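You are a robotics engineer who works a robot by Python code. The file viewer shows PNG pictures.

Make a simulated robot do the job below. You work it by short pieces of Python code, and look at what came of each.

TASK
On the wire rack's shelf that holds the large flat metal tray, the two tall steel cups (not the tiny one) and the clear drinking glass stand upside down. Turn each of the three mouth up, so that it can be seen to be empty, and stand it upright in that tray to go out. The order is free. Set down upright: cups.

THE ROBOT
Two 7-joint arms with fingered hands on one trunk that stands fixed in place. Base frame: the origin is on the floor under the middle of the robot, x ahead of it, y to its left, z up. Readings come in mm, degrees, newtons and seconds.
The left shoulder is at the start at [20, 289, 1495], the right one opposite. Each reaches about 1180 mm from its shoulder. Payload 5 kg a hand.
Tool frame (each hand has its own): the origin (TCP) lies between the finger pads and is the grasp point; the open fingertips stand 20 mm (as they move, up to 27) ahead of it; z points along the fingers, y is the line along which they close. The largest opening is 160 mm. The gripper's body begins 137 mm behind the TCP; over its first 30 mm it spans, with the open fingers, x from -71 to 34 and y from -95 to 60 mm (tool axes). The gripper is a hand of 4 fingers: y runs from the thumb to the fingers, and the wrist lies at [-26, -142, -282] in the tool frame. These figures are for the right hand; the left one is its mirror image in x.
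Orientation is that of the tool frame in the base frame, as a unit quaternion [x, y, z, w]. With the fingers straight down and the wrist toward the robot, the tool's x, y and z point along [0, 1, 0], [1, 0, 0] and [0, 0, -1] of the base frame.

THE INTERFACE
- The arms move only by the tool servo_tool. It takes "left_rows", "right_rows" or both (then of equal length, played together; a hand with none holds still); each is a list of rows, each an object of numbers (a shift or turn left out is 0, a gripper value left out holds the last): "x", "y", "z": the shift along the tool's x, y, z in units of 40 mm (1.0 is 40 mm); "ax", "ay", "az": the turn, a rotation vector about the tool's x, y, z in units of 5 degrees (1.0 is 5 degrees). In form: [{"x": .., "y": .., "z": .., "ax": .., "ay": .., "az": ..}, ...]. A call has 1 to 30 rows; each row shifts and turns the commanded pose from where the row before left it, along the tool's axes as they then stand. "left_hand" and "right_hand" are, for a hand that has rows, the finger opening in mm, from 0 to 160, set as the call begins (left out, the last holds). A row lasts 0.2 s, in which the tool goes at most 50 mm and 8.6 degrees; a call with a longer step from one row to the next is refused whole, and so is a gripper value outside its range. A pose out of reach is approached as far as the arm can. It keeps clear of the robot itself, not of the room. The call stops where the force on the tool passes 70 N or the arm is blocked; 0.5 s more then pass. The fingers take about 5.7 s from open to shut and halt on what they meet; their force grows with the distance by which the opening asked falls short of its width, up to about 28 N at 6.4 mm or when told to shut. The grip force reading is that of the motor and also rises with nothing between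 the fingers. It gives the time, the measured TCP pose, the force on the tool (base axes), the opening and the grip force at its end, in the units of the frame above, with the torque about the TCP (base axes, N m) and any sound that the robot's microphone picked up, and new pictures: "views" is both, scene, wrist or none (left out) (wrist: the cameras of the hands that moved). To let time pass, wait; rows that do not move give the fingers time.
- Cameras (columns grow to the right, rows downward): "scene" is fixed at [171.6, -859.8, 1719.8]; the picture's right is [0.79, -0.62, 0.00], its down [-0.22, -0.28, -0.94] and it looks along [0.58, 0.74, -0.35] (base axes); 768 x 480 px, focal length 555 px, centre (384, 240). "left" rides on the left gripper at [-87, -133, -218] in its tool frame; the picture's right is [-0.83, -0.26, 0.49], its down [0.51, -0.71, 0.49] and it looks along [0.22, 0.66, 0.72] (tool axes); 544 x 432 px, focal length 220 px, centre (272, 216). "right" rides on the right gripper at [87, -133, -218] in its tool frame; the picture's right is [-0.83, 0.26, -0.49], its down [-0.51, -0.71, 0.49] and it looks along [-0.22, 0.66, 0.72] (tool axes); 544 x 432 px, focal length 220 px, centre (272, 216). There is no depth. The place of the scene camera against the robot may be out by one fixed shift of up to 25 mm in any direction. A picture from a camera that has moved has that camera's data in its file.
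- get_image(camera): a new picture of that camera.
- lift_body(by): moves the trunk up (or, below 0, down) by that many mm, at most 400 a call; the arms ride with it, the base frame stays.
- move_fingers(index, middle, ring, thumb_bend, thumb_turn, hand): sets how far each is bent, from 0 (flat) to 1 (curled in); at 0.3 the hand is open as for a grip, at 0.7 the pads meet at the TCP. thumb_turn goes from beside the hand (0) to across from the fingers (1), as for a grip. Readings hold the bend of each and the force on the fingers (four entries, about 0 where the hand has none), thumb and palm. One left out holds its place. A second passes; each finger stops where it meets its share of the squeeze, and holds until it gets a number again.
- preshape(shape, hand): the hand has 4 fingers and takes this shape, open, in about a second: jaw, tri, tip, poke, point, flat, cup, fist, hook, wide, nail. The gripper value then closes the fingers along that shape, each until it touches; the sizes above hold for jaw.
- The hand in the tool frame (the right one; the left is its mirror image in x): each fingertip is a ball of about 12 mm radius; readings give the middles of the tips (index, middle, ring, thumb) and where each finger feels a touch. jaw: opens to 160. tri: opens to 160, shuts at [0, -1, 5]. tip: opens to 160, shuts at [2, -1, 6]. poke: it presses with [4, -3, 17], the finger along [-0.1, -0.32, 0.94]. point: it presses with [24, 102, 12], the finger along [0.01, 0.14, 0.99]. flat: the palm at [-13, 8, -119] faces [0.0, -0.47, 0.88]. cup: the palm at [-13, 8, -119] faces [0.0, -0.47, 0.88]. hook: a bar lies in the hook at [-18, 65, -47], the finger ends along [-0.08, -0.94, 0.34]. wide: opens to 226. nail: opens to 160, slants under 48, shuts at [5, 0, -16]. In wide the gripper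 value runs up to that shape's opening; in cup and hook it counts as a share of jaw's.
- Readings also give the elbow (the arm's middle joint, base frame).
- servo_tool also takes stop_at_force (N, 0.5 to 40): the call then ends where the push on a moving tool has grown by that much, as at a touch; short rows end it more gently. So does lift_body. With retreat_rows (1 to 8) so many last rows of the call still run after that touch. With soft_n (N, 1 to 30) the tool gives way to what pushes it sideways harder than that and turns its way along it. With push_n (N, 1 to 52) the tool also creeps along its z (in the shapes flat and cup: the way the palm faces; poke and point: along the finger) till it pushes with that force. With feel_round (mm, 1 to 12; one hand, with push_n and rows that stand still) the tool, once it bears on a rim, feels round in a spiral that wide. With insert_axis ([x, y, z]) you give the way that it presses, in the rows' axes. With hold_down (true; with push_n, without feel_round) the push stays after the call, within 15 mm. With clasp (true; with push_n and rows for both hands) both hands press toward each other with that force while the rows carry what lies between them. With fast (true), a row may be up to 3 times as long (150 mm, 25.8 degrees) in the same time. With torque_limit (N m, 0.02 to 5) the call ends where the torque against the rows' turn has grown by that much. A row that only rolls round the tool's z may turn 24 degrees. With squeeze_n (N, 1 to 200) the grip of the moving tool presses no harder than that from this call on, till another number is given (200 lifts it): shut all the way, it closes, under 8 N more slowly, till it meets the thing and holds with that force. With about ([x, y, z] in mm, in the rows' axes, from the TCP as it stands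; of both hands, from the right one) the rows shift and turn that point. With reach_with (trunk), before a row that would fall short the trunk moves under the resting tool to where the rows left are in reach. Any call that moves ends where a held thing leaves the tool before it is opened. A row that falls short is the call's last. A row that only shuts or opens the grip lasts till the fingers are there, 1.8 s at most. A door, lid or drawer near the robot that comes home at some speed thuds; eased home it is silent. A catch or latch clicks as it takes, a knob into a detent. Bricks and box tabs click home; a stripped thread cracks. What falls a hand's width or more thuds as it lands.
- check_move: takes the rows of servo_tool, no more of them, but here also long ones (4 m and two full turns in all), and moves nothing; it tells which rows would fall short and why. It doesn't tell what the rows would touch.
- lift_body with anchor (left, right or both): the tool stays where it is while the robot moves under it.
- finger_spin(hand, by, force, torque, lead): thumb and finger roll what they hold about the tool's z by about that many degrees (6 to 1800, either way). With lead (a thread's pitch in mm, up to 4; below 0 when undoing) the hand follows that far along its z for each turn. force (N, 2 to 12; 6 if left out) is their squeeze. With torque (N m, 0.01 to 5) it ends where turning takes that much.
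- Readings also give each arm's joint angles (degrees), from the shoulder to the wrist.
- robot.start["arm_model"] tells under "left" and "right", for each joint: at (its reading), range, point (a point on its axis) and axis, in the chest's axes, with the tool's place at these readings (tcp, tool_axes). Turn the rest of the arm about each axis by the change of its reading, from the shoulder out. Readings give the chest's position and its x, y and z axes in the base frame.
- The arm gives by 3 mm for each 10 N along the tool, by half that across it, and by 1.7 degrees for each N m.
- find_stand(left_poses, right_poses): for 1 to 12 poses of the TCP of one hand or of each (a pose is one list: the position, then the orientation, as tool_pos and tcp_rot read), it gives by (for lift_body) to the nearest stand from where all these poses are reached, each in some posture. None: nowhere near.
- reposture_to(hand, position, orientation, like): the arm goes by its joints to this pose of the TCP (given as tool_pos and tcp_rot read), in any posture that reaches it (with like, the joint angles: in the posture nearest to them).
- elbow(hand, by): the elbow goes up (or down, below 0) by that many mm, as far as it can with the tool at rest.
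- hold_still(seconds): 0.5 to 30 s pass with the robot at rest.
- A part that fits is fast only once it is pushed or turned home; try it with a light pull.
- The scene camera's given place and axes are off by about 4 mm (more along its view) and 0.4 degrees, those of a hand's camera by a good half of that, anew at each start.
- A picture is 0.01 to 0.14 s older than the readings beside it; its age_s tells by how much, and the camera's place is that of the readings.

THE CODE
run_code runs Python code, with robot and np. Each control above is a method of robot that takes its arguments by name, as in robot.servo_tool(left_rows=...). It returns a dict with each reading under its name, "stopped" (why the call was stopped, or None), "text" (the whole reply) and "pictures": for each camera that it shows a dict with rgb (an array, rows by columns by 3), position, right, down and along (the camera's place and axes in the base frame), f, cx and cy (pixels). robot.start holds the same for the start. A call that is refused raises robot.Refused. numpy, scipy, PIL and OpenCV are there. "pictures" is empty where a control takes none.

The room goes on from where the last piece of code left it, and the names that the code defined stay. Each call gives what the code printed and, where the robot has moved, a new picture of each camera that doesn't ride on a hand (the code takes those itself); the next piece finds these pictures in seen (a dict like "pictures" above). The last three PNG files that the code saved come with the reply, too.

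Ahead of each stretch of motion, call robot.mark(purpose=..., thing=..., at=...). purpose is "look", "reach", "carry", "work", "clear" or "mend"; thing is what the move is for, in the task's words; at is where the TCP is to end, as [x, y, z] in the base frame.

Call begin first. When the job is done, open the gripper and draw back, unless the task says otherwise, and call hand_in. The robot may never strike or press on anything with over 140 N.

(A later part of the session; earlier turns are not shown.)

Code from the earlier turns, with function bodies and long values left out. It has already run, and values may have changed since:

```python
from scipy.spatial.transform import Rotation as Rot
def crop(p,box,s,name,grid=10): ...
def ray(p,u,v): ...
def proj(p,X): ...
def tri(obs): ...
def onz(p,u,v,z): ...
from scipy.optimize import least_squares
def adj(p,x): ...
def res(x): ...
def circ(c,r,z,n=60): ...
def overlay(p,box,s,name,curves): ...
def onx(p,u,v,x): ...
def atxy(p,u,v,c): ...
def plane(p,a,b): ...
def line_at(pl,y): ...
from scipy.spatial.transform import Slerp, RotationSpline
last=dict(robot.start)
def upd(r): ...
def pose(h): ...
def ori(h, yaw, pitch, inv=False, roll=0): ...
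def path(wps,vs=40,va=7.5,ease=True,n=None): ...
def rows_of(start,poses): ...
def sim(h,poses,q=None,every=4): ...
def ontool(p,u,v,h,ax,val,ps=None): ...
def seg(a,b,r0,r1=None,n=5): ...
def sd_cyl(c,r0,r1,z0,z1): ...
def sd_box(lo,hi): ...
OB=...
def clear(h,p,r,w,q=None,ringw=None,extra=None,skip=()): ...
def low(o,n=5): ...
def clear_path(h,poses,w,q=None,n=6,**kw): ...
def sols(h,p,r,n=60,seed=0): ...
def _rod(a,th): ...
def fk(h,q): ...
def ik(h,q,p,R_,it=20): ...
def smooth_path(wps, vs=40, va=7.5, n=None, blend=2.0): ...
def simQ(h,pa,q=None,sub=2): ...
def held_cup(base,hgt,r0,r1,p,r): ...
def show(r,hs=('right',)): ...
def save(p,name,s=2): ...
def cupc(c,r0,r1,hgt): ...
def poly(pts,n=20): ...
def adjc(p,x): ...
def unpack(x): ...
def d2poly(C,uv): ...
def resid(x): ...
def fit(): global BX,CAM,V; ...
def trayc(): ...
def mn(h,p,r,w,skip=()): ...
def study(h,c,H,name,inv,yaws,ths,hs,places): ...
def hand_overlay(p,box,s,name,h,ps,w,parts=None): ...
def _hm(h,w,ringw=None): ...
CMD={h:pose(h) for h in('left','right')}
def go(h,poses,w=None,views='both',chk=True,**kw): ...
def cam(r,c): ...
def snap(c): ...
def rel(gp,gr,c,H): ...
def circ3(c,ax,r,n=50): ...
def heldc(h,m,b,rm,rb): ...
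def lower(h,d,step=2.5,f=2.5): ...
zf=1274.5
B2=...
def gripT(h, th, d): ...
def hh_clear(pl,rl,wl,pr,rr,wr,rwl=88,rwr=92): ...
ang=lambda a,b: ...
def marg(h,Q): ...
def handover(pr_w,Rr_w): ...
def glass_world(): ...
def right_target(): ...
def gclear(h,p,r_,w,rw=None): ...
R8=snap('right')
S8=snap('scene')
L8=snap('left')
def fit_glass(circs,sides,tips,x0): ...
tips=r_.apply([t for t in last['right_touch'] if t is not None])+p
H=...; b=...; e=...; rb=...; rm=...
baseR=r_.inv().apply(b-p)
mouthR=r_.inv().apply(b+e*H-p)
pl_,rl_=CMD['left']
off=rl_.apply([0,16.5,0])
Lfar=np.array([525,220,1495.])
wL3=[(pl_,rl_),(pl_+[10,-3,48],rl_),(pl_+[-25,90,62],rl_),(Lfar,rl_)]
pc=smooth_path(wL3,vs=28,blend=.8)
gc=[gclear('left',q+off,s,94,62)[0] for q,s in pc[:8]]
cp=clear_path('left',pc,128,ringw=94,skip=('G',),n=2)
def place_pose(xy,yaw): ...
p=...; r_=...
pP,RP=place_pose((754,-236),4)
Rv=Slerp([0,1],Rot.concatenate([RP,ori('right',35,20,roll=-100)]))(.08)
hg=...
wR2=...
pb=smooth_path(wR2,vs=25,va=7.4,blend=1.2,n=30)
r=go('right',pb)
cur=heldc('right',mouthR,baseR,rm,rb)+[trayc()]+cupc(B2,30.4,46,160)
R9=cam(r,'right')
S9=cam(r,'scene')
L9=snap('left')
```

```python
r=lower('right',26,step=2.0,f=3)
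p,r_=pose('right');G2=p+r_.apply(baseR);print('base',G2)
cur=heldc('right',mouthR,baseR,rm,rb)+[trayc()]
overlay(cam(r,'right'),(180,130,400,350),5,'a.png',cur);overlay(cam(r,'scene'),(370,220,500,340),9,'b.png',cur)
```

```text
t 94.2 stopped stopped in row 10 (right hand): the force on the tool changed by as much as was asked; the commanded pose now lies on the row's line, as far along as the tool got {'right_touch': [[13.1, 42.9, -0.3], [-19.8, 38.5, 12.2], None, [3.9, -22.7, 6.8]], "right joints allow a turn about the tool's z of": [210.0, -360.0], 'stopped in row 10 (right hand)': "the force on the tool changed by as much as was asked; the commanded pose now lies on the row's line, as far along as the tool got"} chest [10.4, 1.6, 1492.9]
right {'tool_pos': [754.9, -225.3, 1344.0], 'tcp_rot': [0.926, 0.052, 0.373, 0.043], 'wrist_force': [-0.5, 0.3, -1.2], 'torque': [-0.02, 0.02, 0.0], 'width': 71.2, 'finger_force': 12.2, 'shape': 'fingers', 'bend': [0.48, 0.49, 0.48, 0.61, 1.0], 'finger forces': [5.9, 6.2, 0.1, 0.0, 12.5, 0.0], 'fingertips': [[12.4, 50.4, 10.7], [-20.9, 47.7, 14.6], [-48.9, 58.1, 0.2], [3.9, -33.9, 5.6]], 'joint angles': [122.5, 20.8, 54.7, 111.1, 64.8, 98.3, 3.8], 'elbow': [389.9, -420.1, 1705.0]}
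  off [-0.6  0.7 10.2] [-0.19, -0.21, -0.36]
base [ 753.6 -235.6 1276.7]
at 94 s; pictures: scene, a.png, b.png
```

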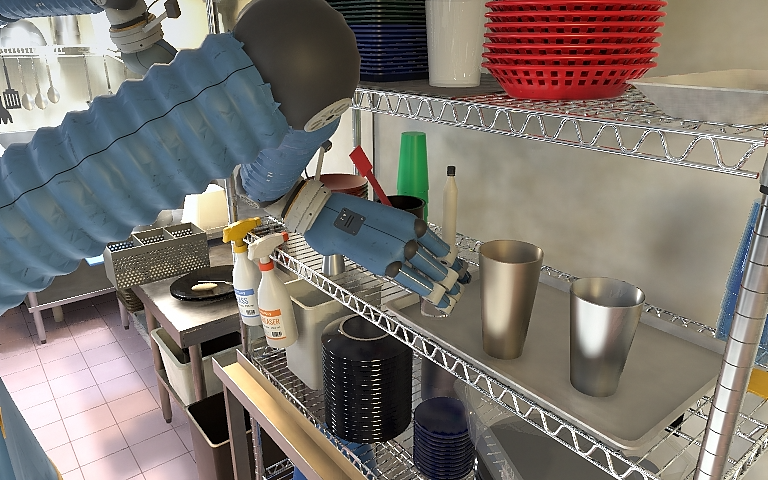

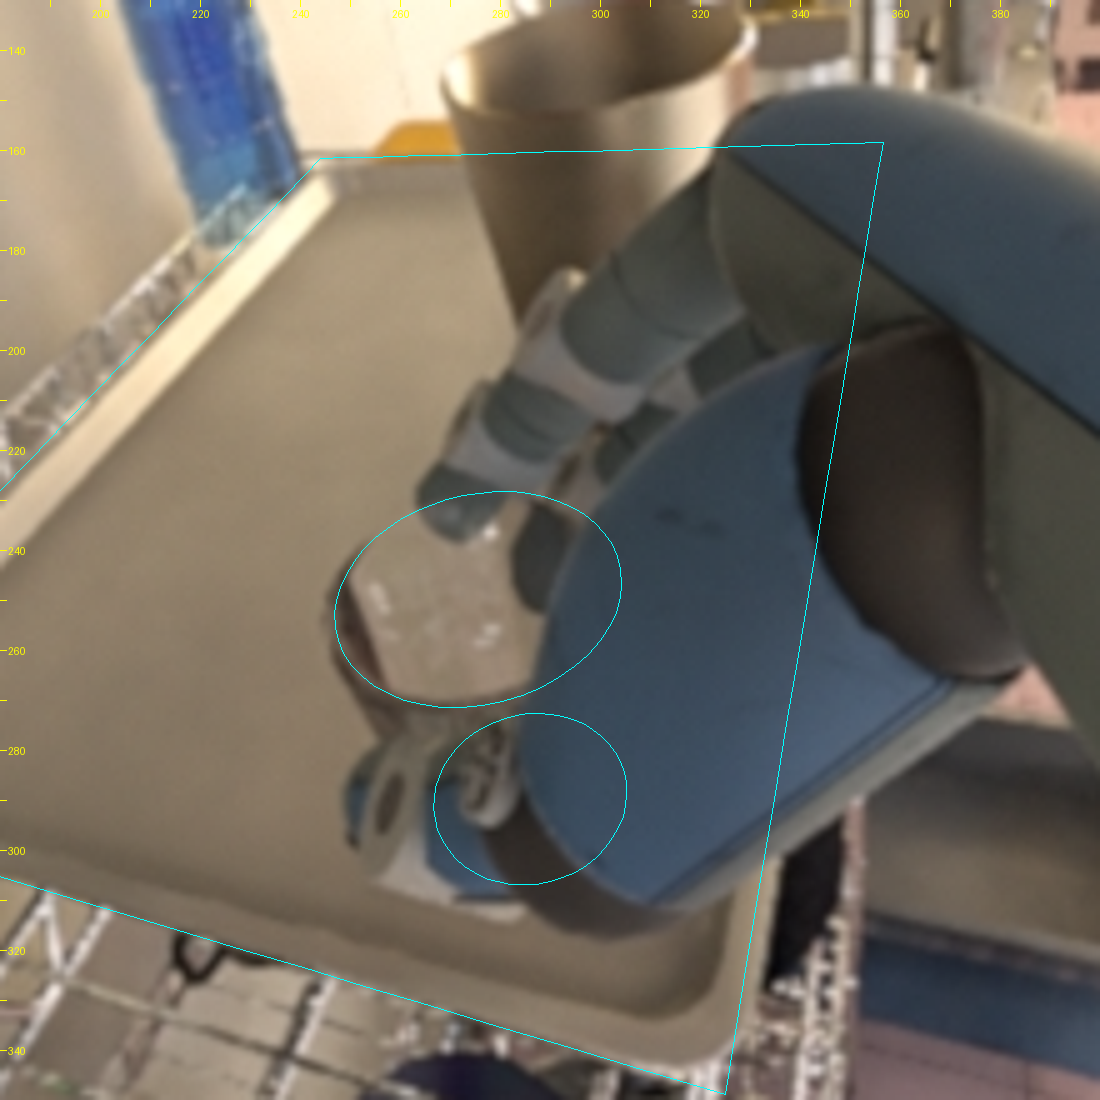

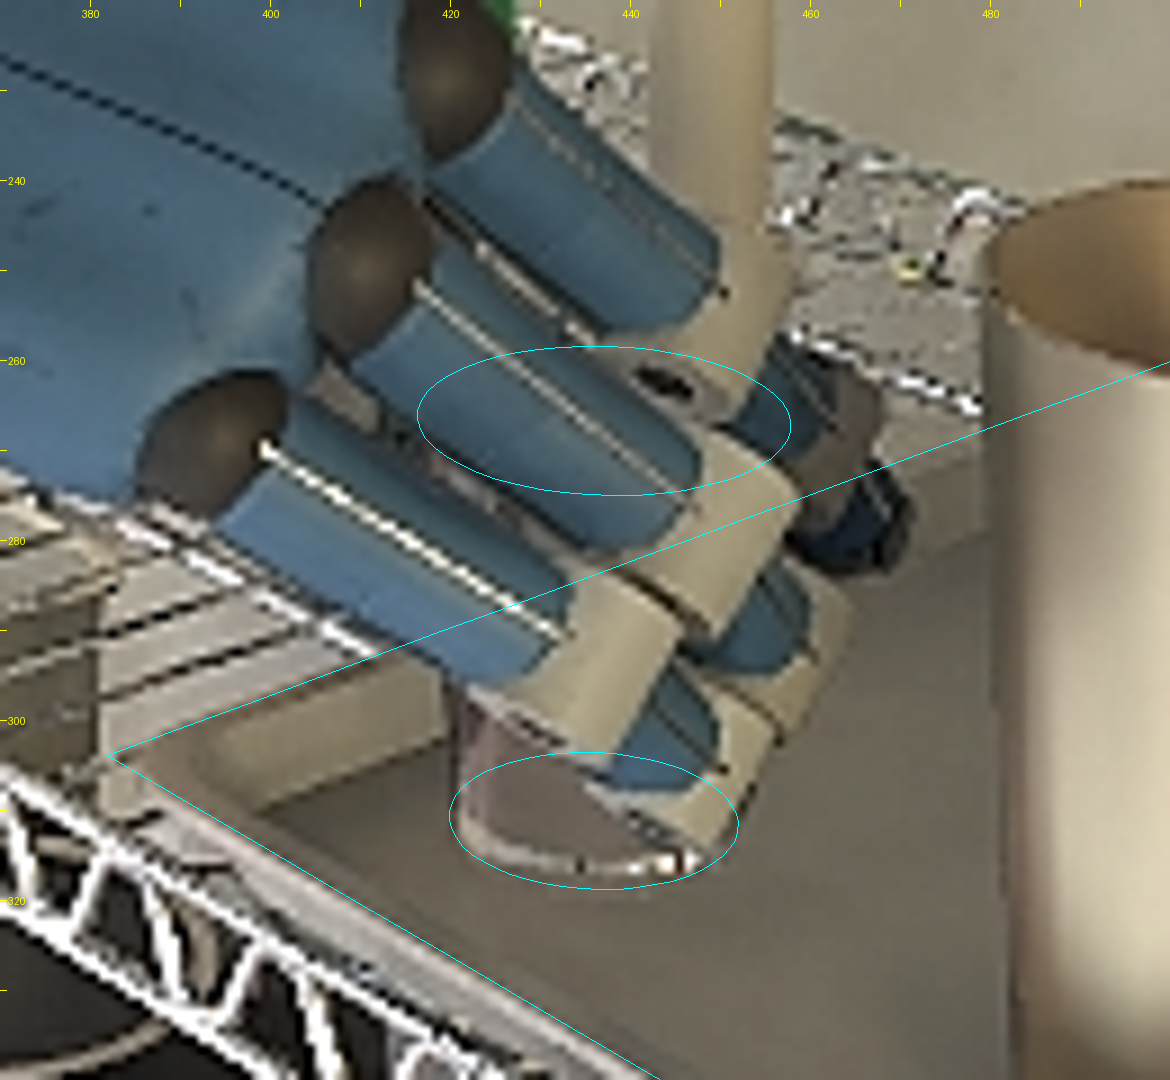

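```python
p,r_=CMD['right'];t=(p-[0,0,2.0],r_)
r=go('right',[t,t,t],views='none')
p,r_=pose('right');G2=p+r_.apply(baseR);G2[2]=zf
OB['G']=sd_cyl(G2,27.5,35,zf,zf+84)
pEnd=np.array([560,-260,1440.])
if r['right_mean force'][2]>-0.4:
    robot.mark(purpose='clear',thing='clear drinking glass',at=pEnd.tolist())
    r=upd(robot.move_fingers(index=0.42,middle=0.43,ring=0.43,thumb_bend=0.52,hand='right'));show(r)
cur=cupc(G2,27,34.5,83.5)+[trayc()]
overlay(snap('right'),(180,130,400,350),5,'a.png',cur);overlay(snap('scene'),(370,220,500,340),9,'b.png',cur)
```

```text
t 95.2 stopped None {'left_mean force': [0.06, 0.02, -0.25], 'right_mean force': [0.6, 0.34, 2.55], 'right_touch': [[13.9, 42.8, -0.7], [-20.4, 38.9, 12.5], None, [4.3, -22.5, 7.2]], "right joints allow a turn about the tool's z of": [210.0, -360.0]} chest [9.9, 2.0, 1493.0]
right {'tool_pos': [754.6, -225.7, 1344.2], 'tcp_rot': [0.926, 0.052, 0.372, 0.042], 'wrist_force': [0.0, 0.7, 3.6], 'torque': [-0.13, 0.01, -0.03], 'width': 71.2, 'finger_force': 11.9, 'shape': 'fingers', 'bend': [0.48, 0.49, 0.48, 0.61, 1.0], 'finger forces': [5.2, 6.3, 0.0, 0.1, 12.6, 0.0], 'fingertips': [[12.4, 50.4, 10.7], [-20.9, 47.7, 14.6], [-48.9, 58.1, 0.2], [3.9, -33.9, 5.6]], 'joint angles': [122.4, 20.9, 54.6, 111.2, 64.8, 98.2, 3.8], 'elbow': [389.9, -420.1, 1705.0]}
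  off [-0.3 -0.4  2.2] [0.1, 0.11, 0.04]
t 96.5 stopped None {'left_mean force': [-0.07, 0.1, -0.1], 'right_mean force': [-0.08, 0.39, 0.62]} chest [10.3, 1.6, 1493.0]
right {'tool_pos': [756.1, -224.8, 1341.7], 'tcp_rot': [0.926, 0.052, 0.371, 0.044], 'wrist_force': [-0.4, 0.1, -0.7], 'torque': [-0.01, 0.0, 0.0], 'width': 109.8, 'finger_force': 0.0, 'shape': 'fingers', 'bend': [0.38, 0.41, 0.43, 0.49, 1.0], 'finger forces': [0.1, 0.0, 0.0, 0.0, 0.0, 0.0], 'fingertips': [[11.7, 73.3, 7.8], [-20.3, 69.1, 9.1], [-49.0, 66.8, -0.1], [-1.0, -50.3, 5.2]], 'joint angles': [122.4, 20.9, 54.6, 111.1, 64.9, 98.2, 3.6], 'elbow': [389.9, -420.1, 1705.0]}
at 96 s; pictures: scene, a.png, b.png
```

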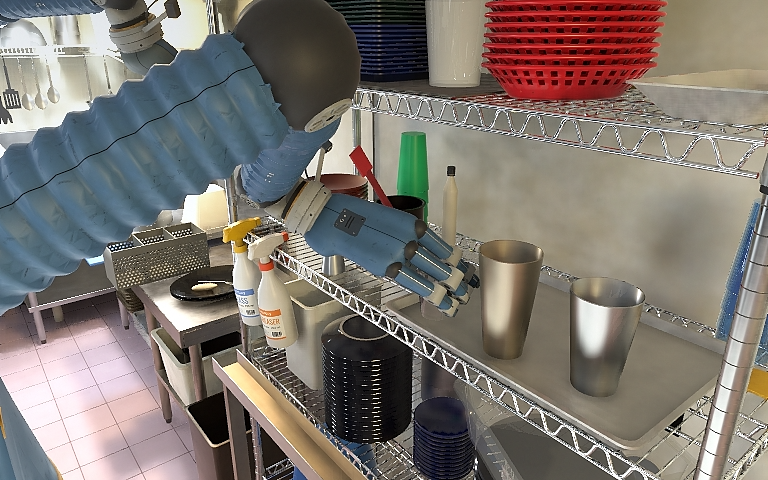

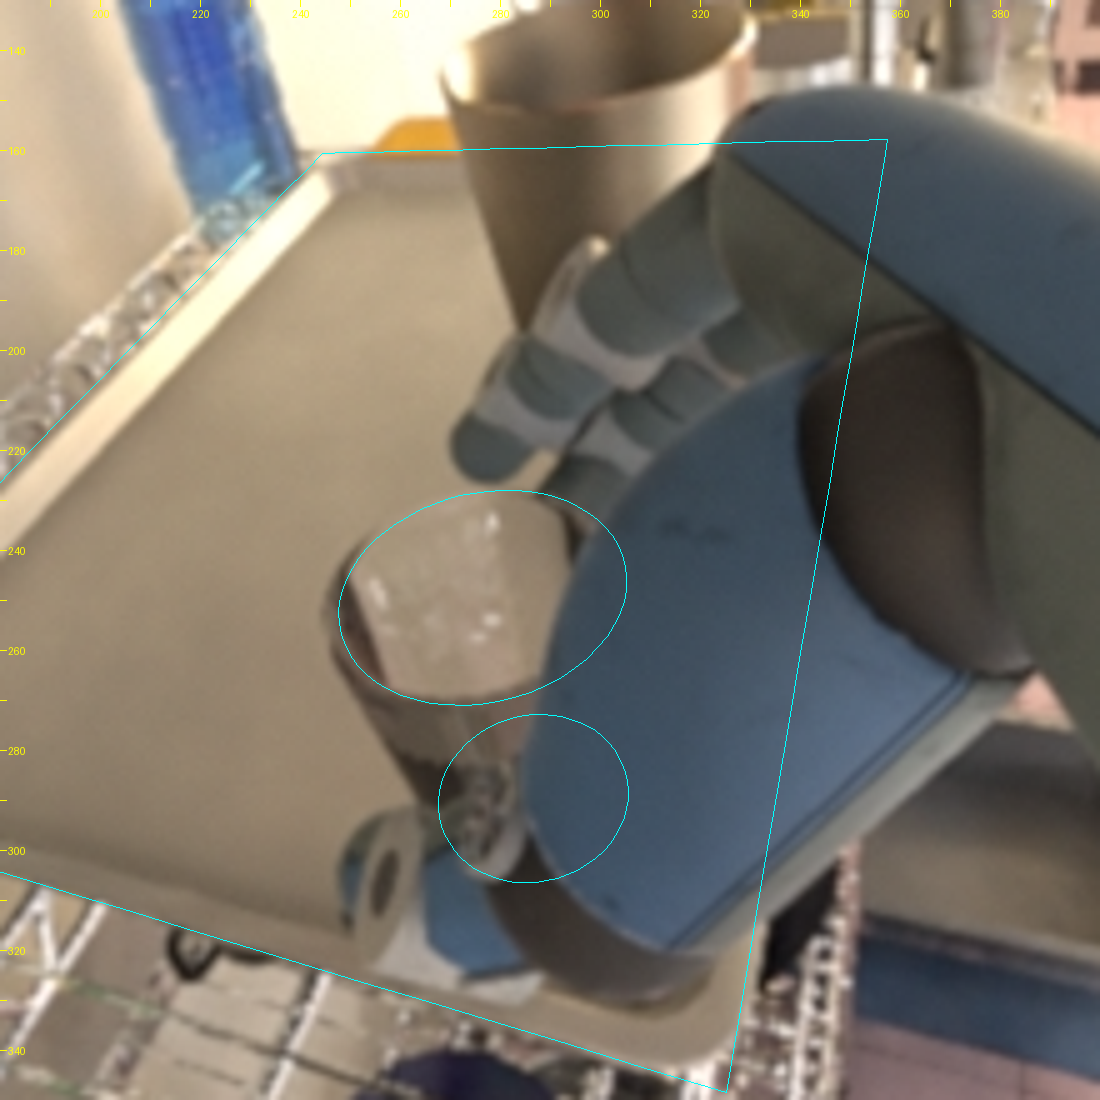

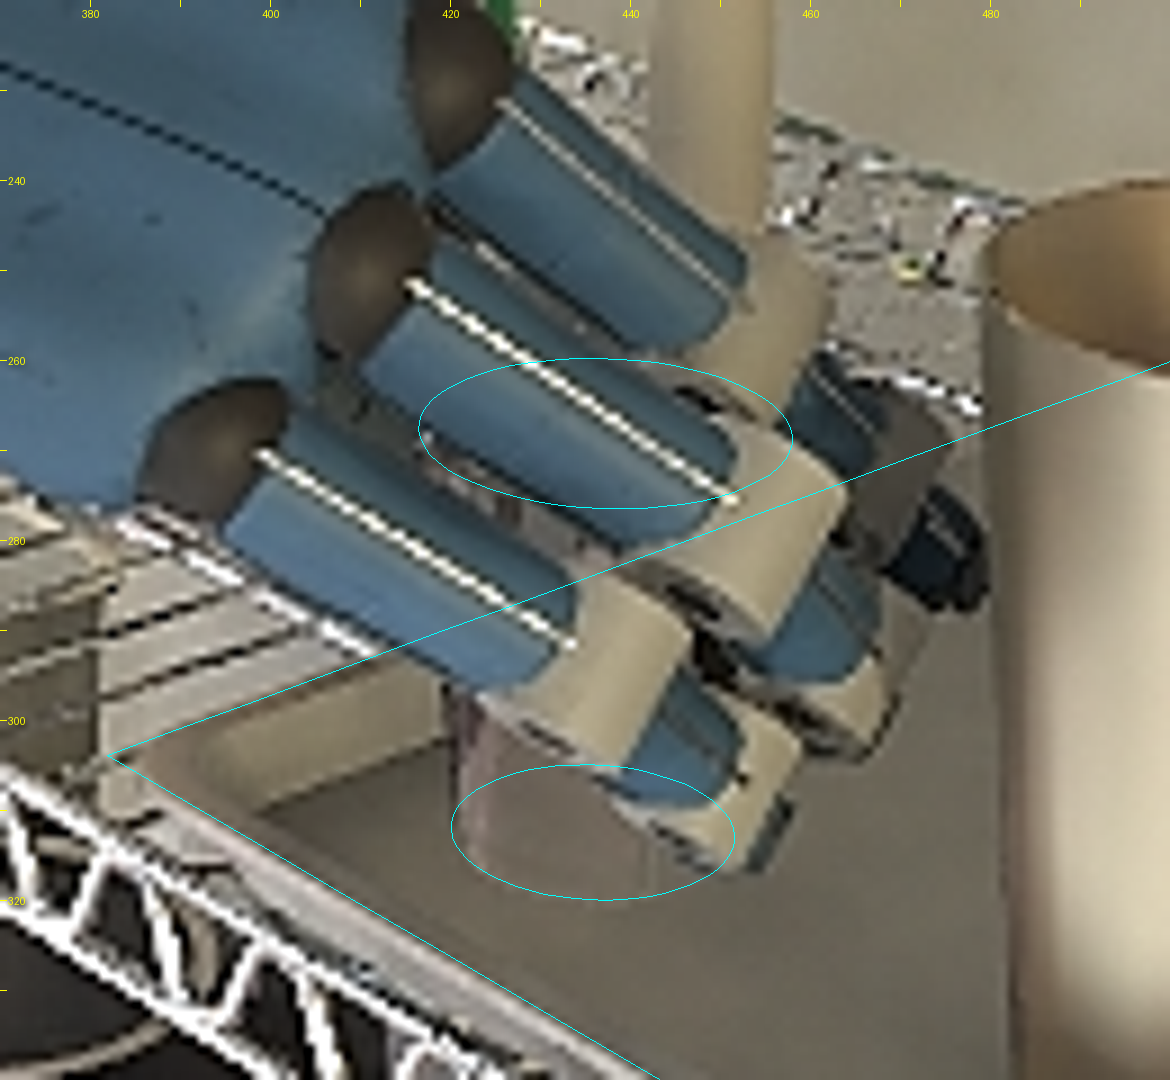

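```python
print(CMD['right'][0], CMD['right'][1].as_quat(), CMD['right'][1].as_matrix())
print(OB)
print(last['text'] if isinstance(last,dict) and 'text' in last else last)
```

```text
[ 754.9 -225.3 1342. ] [0.9 0.1 0.4 0. ] [[ 0.7  0.1  0.7]
 [ 0.1 -1.  -0. ]
 [ 0.7  0.1 -0.7]]
{'shelf': <function sd_box.<locals>.f at 0x7f4e3c4b8400>, 'upper': <function sd_box.<locals>.f at 0x7f4e3c446e80>, 'postL': <function sd_cyl.<locals>.f at 0x7f4e3c23c720>, 'postR': <function sd_cyl.<locals>.f at 0x7f4e3c446d40>, 'wall': <function sd_box.<locals>.f at 0x7f4e3c4474c0>, 'rimF': <function sd_box.<locals>.f at 0x7f4e3c4bb6a0>, 'rimL': <function sd_box.<locals>.f at 0x7f4e3c4b8ae0>, 'rimB': <function sd_box.<locals>.f at 0x7f4e3c4bb7e0>, 'rimR': <function sd_box.<locals>.f at 0x7f4e3c4bbc40>, 'floor': <function sd_box.<locals>.f at 0x7f4e3c23fd80>, 'tiny': <function sd_cyl.<locals>.f at 0x7f4e3c4bb920>, 'pot': <function sd_cyl.<locals>.f at 0x7f4e3c4b8ea0>, 'spat': <function sd_box.<locals>.f at 0x7f4e3c4bb4c0>, 'bowls': <function sd_cyl.<locals>.f at 0x7f4e3c4479c0>, 'bottle': <function sd_cyl.<locals>.f at 0x7f4e3c4b8cc0>, 'green': <function sd_cyl.<locals>.f at 0x7f4e3c447b00>, 'sprayR': <function sd_box.<locals>.f at 0x7f4e3c447c40>, 'sprayY': <function sd_box.<locals>.f at 0x7f4e3c446de0>, 'sprayB': <function sd_box.<locals>.f at 0x7f4e3c447ce0>, 'A': <function sd_cyl.<locals>.f at 0x7f4e3c4b8b80>, 'B': <function sd_cyl.<locals>.f at 0x7f4e3c23c2c0>, 'G': <function sd_cyl.<locals>.f at 0x7f4e3c23ef20>, 'red': <function sd_box.<locals>.f at 0x7f4e3c240360>}
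time: 96.5
left_tool_pos: [523.2, 221.6, 1496.5]
left_tcp_rot: [0.469, 0.872, -0.139, -0.015]
left_wrist_force: [-0.8, 0.0, 1.4]
left_mean force: [-0.07, 0.1, -0.1]
left_torque: [0.01, 0.01, 0.03]
left_width: 105.7
left_finger_force: 0.0
left_shape: fingers
left_bend: [0.38, 0.38, 0.46, 0.49, 1.0]
left_finger forces: [0.0, 0.0, 0.0, 0.1, 0.0, 0.1]
left_fingertips: [[-11.2, 75.9, 6.4], [20.4, 75.6, 6.6], [48.0, 60.6, -0.2], [7.0, -43.1, 4.0]]
left_joint angles: [147.5, 45.5, 65.6, 116.4, 109.4, 88.6, -81.8]
left_elbow: [215.8, 589.4, 1772.7]
right_tool_pos: [756.1, -224.8, 1341.7]
right_tcp_rot: [0.926, 0.052, 0.371, 0.044]
right_wrist_force: [-0.4, 0.1, -0.7]
right_mean force: [-0.08, 0.39, 0.62]
right_torque: [-0.01, 0.0, 0.0]
right_width: 109.8
right_finger_force: 0.0
right_shape: fingers
right_bend: [0.38, 0.41, 0.43, 0.49, 1.0]
right_finger forces: [0.1, 0.0, 0.0, 0.0, 0.0, 0.0]
right_fingertips: [[11.7, 73.3, 7.8], [-20.3, 69.1, 9.1], [-49.0, 66.8, -0.1], [-1.0, -50.3, 5.2]]
right_joint angles: [122.4, 20.9, 54.6, 111.1, 64.9, 98.2, 3.6]
right_elbow: [389.9, -420.1, 1705.0]
trunk travel left (down, up): [-495.0, 195.0]
chest position: [10.3, 1.6, 1493.0]
chest axes: [[1.0, 0.0, -0.0069], [0.0, 1.0, -0.001], [0.0069, 0.001, 1.0]]
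at 96 s; pictures: none, as the robot has not moved
```

```python
p0,R0=CMD['right']
print(R0.as_matrix().round(3).tolist())
print(clear('right',p0,R0,104))
for mid,end in [([-50,-4,30],[560,-260,1440]),([-50,0,45],[560,-240,1450]),([-55,2,50],[580,-230,1450]),([-60,-4,40],[580,-240,1440])]:
    ps=smooth_path([(p0,R0),(p0+mid,R0),(np.array(end,float),R0)],vs=25)
    print(mid,end,len(ps),clear_path('right',ps,104))
    print(sim('right',ps,every=0).round(0), robot.check_move(right_rows=rows_of(CMD['right'],ps))['text'].split('\n')[0])
r=robot.get_image(camera='right')
from PIL import Image
Image.fromarray(r['pictures']['right']['rgb']).resize((1088,864)).save('r.png')
```

```text
[[0.717, 0.064, 0.694], [0.128, -0.991, -0.041], [0.686, 0.118, -0.718]]
{'shelf': (42.2, 'ring'), 'upper': (42.7, 'cam'), 'postL': (493.2, 'cam'), 'postR': (358.2, 'middle'), 'wall': (326.4, 'index'), 'rimF': (26.7, 'ring'), 'rimL': (30.8, 'thumb'), 'rimB': (228.6, 'index'), 'rimR': (303.6, 'middle'), 'floor': (29.1, 'ring'), 'tiny': (181.7, 'thumb'), 'pot': (159.1, 'thumb'), 'spat': (97.4, 'cam'), 'bowls': (212.1, 'cam'), 'bottle': (262.8, 'thumb'), 'green': (349.7, 'thumb'), 'sprayR': (344.4, 'wrist'), 'sprayY': (442.0, 'wrist'), 'sprayB': (379.6, 'wrist'), 'A': (161.0, 'middle'), 'B': (26.8, 'middle'), 'G': (3.5, 'index'), 'red': (345.0, 'middle')}
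[-50, -4, 30] [560, -260, 1440] 11 [('G', (5.0, 'index', 0)), ('rimF', (26.2, 'ring', 0)), ('B', (31.2, 'middle', 0)), ('floor', (35.0, 'ring', 0)), ('rimL', (36.5, 'thumb', 0)), ('upper', (44.1, 'cam', 0))]
[138.  31.  64. 138.  82. 110.  13.] every row is in reach
[-50, 0, 45] [560, -240, 1450] 11 [('G', (4.8, 'index', 0)), ('rimF', (28.4, 'ring', 0)), ('B', (31.0, 'middle', 0)), ('floor', (36.9, 'ring', 0)), ('rimL', (38.5, 'thumb', 0)), ('upper', (42.0, 'cam', 0))]
[138.  28.  66. 137.  84. 111.  13.] every row is in reach
[-55, 2, 50] [580, -230, 1450] 10 [('G', (4.5, 'index', 0)), ('rimF', (28.6, 'ring', 0)), ('B', (31.4, 'middle', 0)), ('floor', (37.2, 'ring', 0)), ('rimL', (38.8, 'thumb', 0)), ('upper', (41.9, 'cam', 0))]
[137.  27.  65. 133.  83. 110.  11.] every row is in reach
[-60, -4, 40] [580, -240, 1440] 10 [('G', (4.9, 'index', 0)), ('rimF', (26.7, 'ring', 0)), ('B', (31.2, 'middle', 0)), ('floor', (35.5, 'ring', 0)), ('rimL', (37.0, 'thumb', 0)), ('upper', (43.6, 'cam', 0))]
[136.  28.  64. 135.  81. 110.  12.] every row is in reach
at 96 s; pictures: scene, r.png
```

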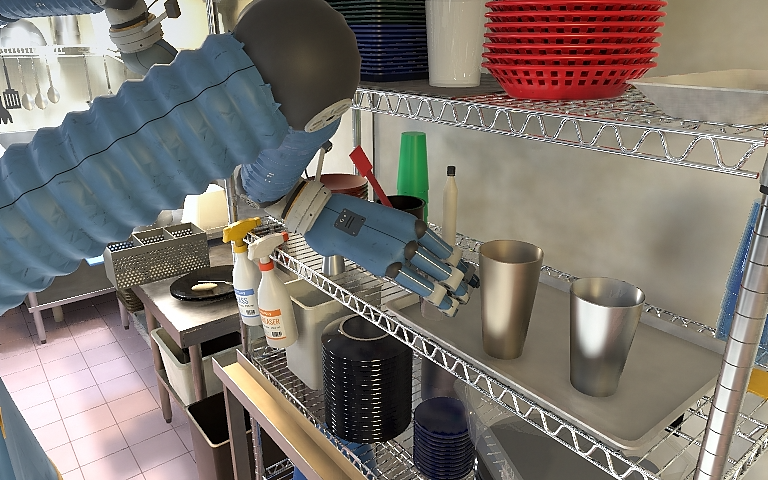

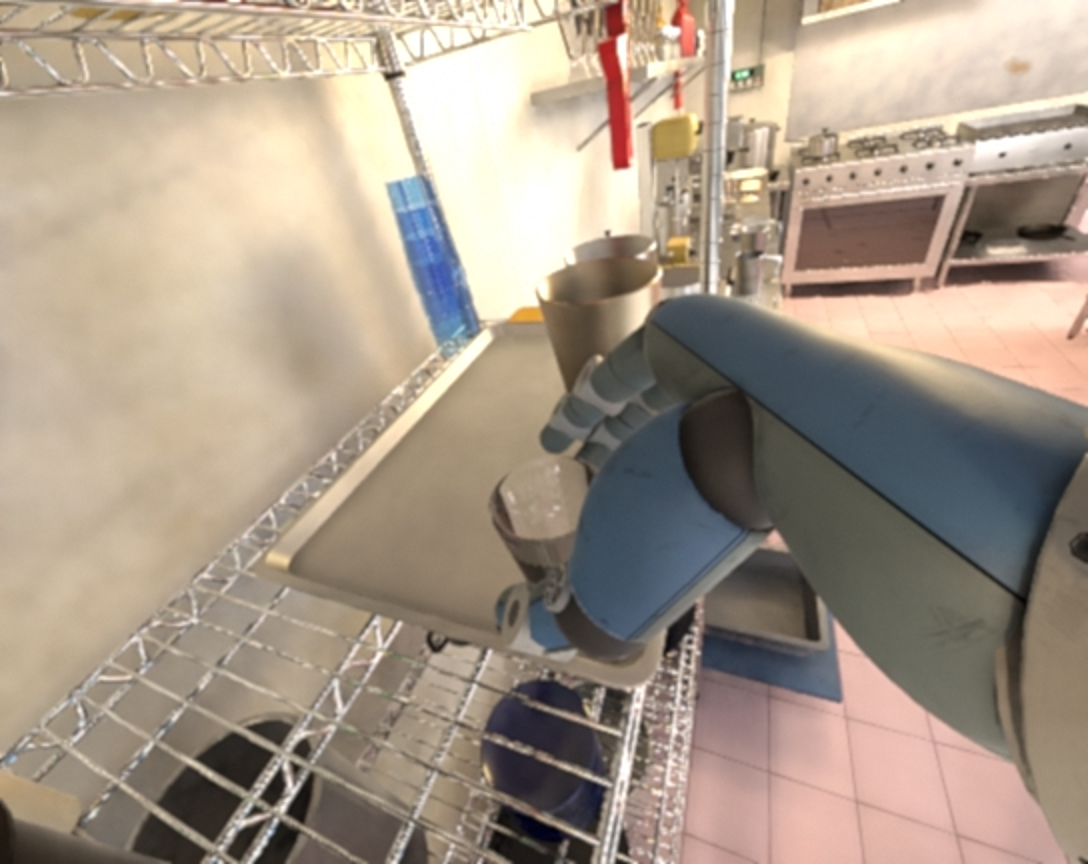

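```python
robot.mark(purpose='clear',thing='clear drinking glass',at=[580,-240,1440])
ps=smooth_path([(p0,R0),(p0+[-60,-4,40],R0),(np.array([580,-240,1440.]),R0)],vs=28)
r=go('right',ps)
Image.fromarray(r['pictures']['right']['rgb']).resize((1088,864)).save('r.png')
im=r['pictures']['scene']['rgb']
Image.fromarray(im[120:460,290:740]).resize((1350,1020),Image.LANCZOS).save('s.png')
l=robot.get_image(camera='left')
Image.fromarray(l['pictures']['left']['rgb']).resize((1088,864)).save('l.png')
```

```text
t 98.8 stopped None {"right joints allow a turn about the tool's z of": [200.0, -30.0]} chest [6.9, 1.4, 1493.5]
right {'tool_pos': [580.7, -240.3, 1440.6], 'tcp_rot': [0.925, 0.054, 0.372, 0.043], 'wrist_force': [-0.5, 0.7, -0.5], 'torque': [0.01, 0.0, -0.01], 'width': 103.3, 'finger_force': 0.2, 'shape': 'fingers', 'bend': [0.42, 0.43, 0.43, 0.49, 1.0], 'finger forces': [0.1, 0.0, 0.0, 0.0, 0.0, 0.0], 'fingertips': [[11.5, 67.9, 6.7], [-18.7, 65.8, 6.7], [-49.0, 66.8, -0.1], [-1.0, -50.3, 5.2]], 'joint angles': [145.9, 22.7, 54.5, 134.4, 84.8, 98.6, 12.8], 'elbow': [276.5, -432.9, 1832.6]}
  off [ 0.7 -0.3  0.6] [-0.1, 0.07, 0.21]
at 99 s; pictures: scene, r.png, s.png, l.png
```

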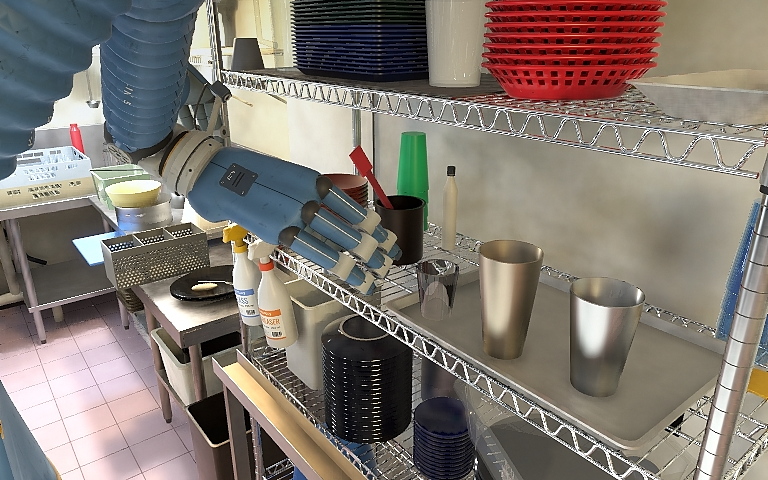

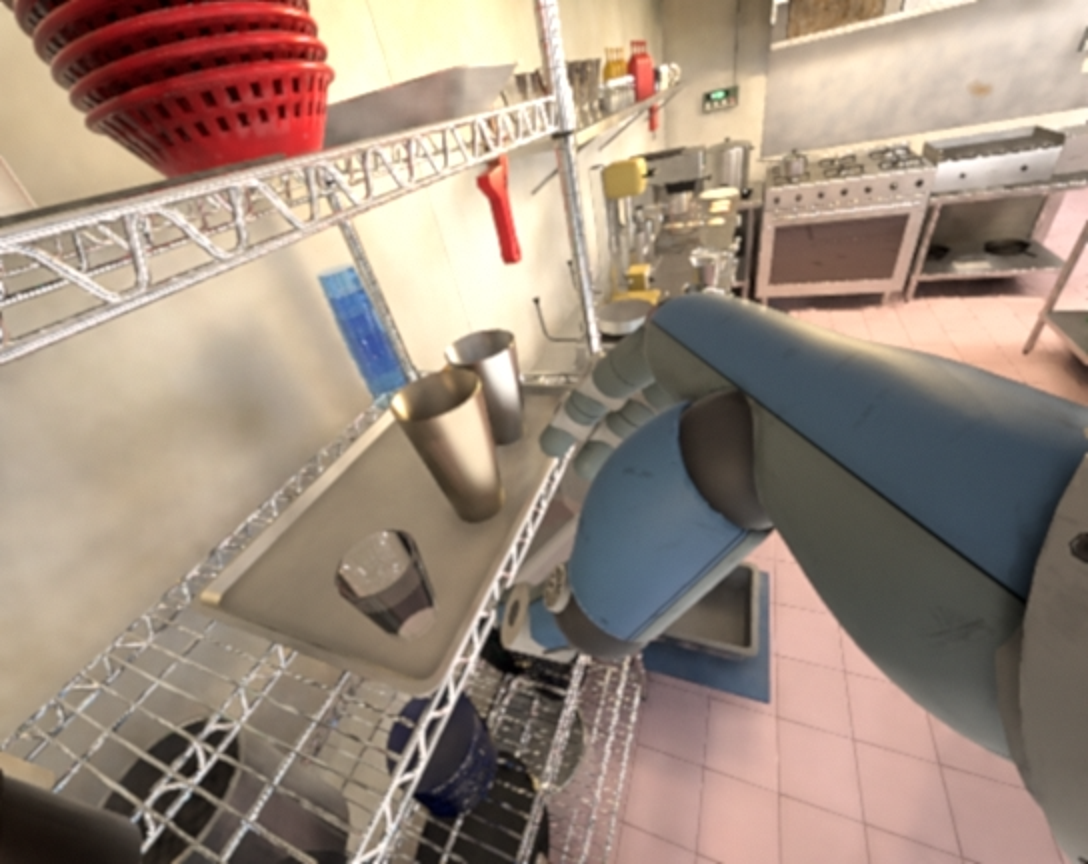

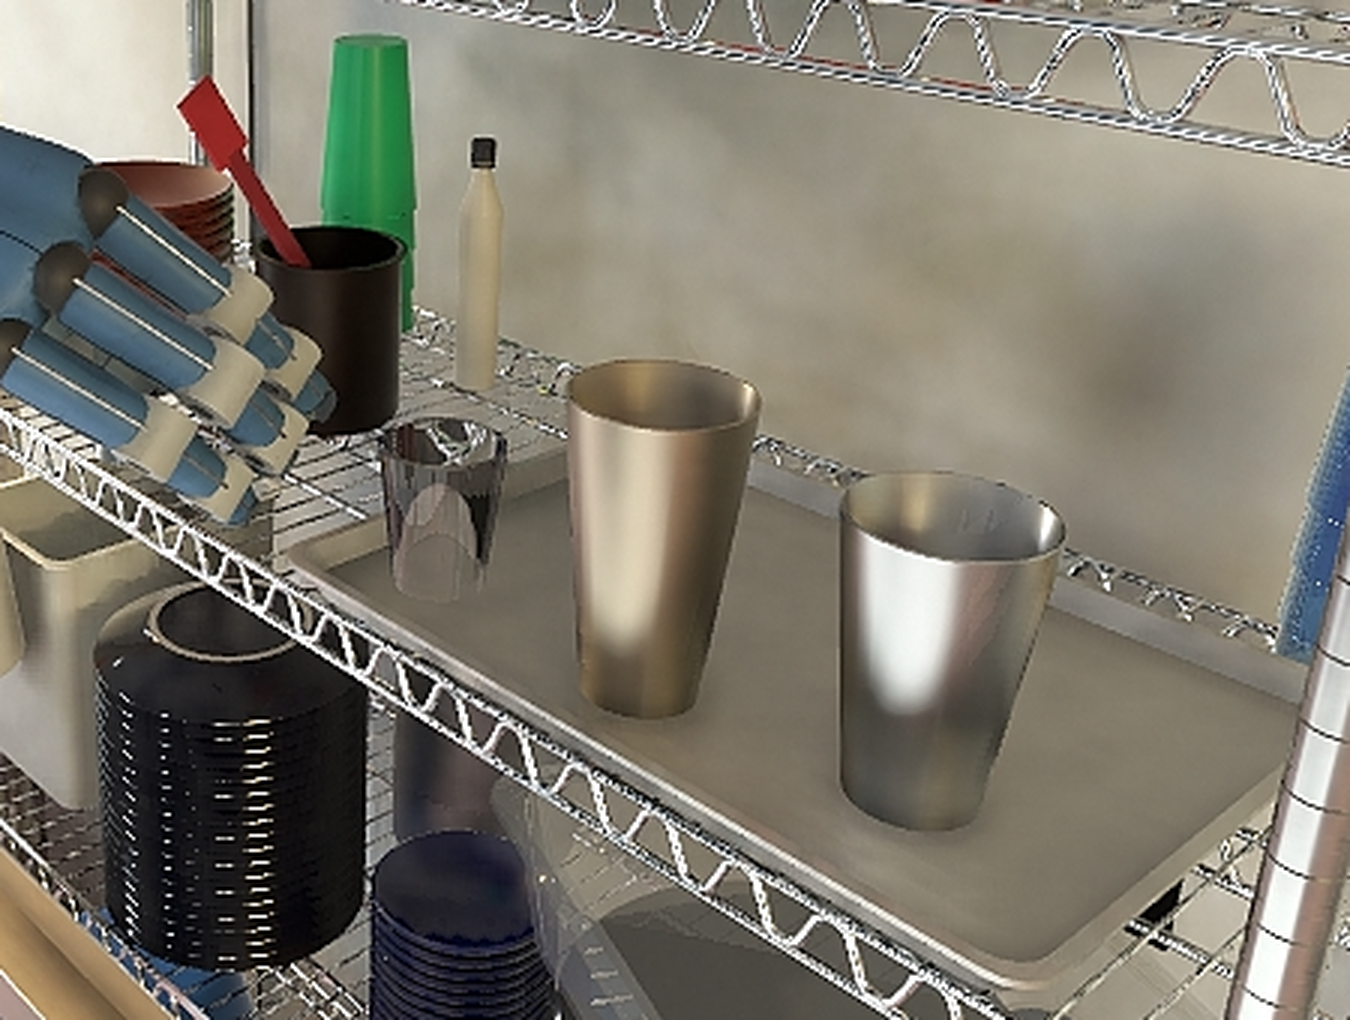

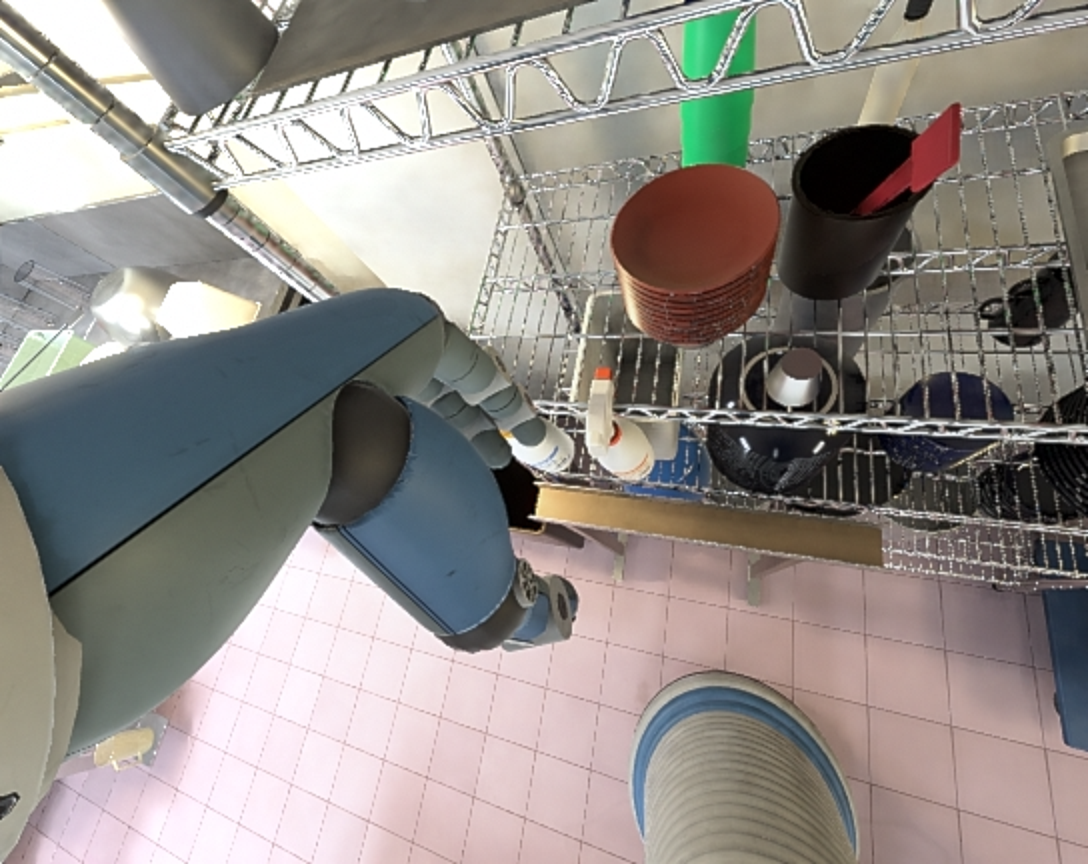

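```python
a=robot.start['pictures']['scene']['rgb']; b=robot.get_image(camera='scene')['pictures']['scene']['rgb']
Image.fromarray(np.concatenate([a[:,190:],b[:,190:]],1)).resize((1734,720),Image.LANCZOS).save('cmp.png')
rr=robot.get_image(camera='right')['pictures']['right']['rgb']
Image.fromarray(rr[150:360,90:300]).resize((1050,1050),Image.LANCZOS).save('r.png')
```

```text
at 99 s; pictures: cmp.png, r.png
```

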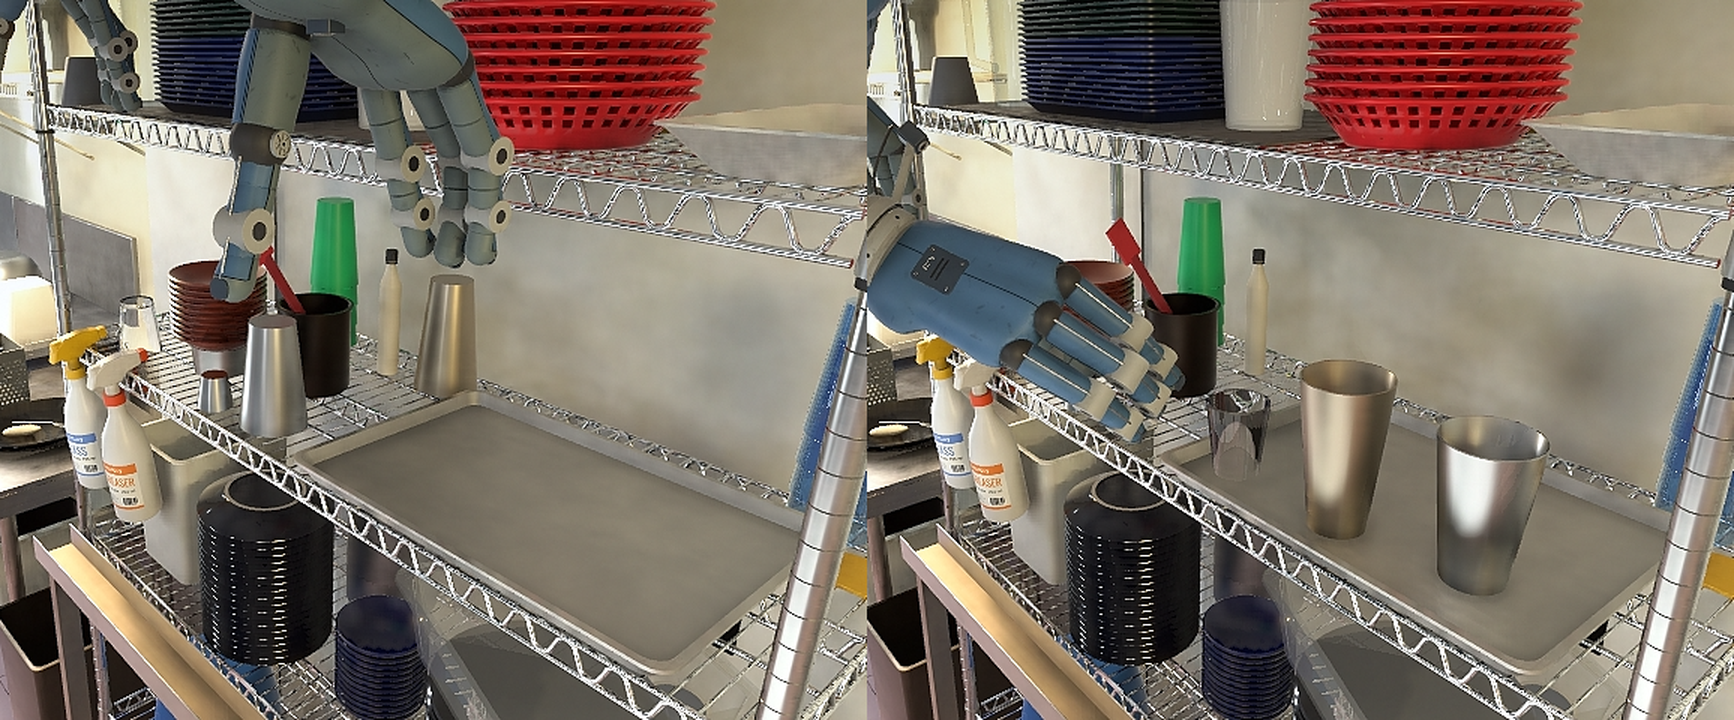

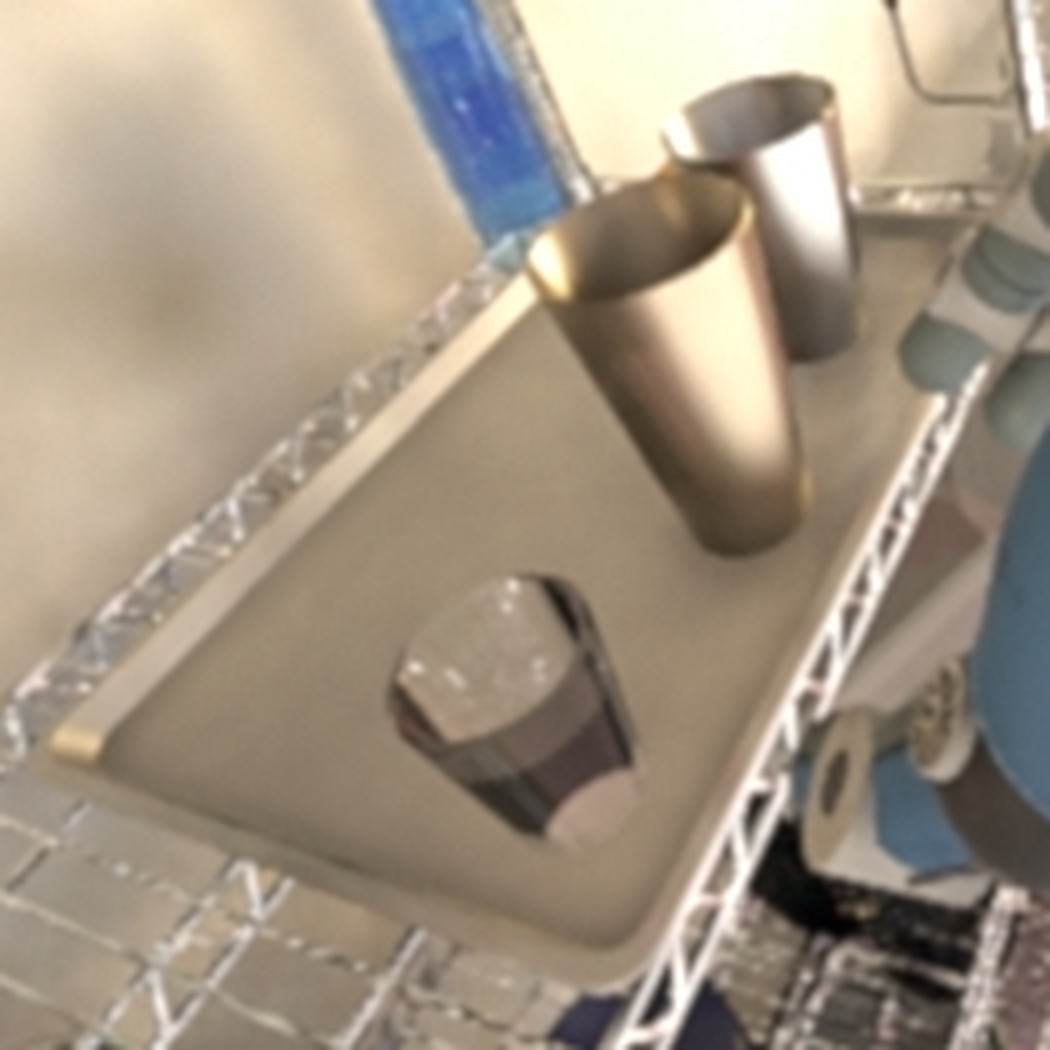

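Request:
hand_in()

```text
Handed in.
```

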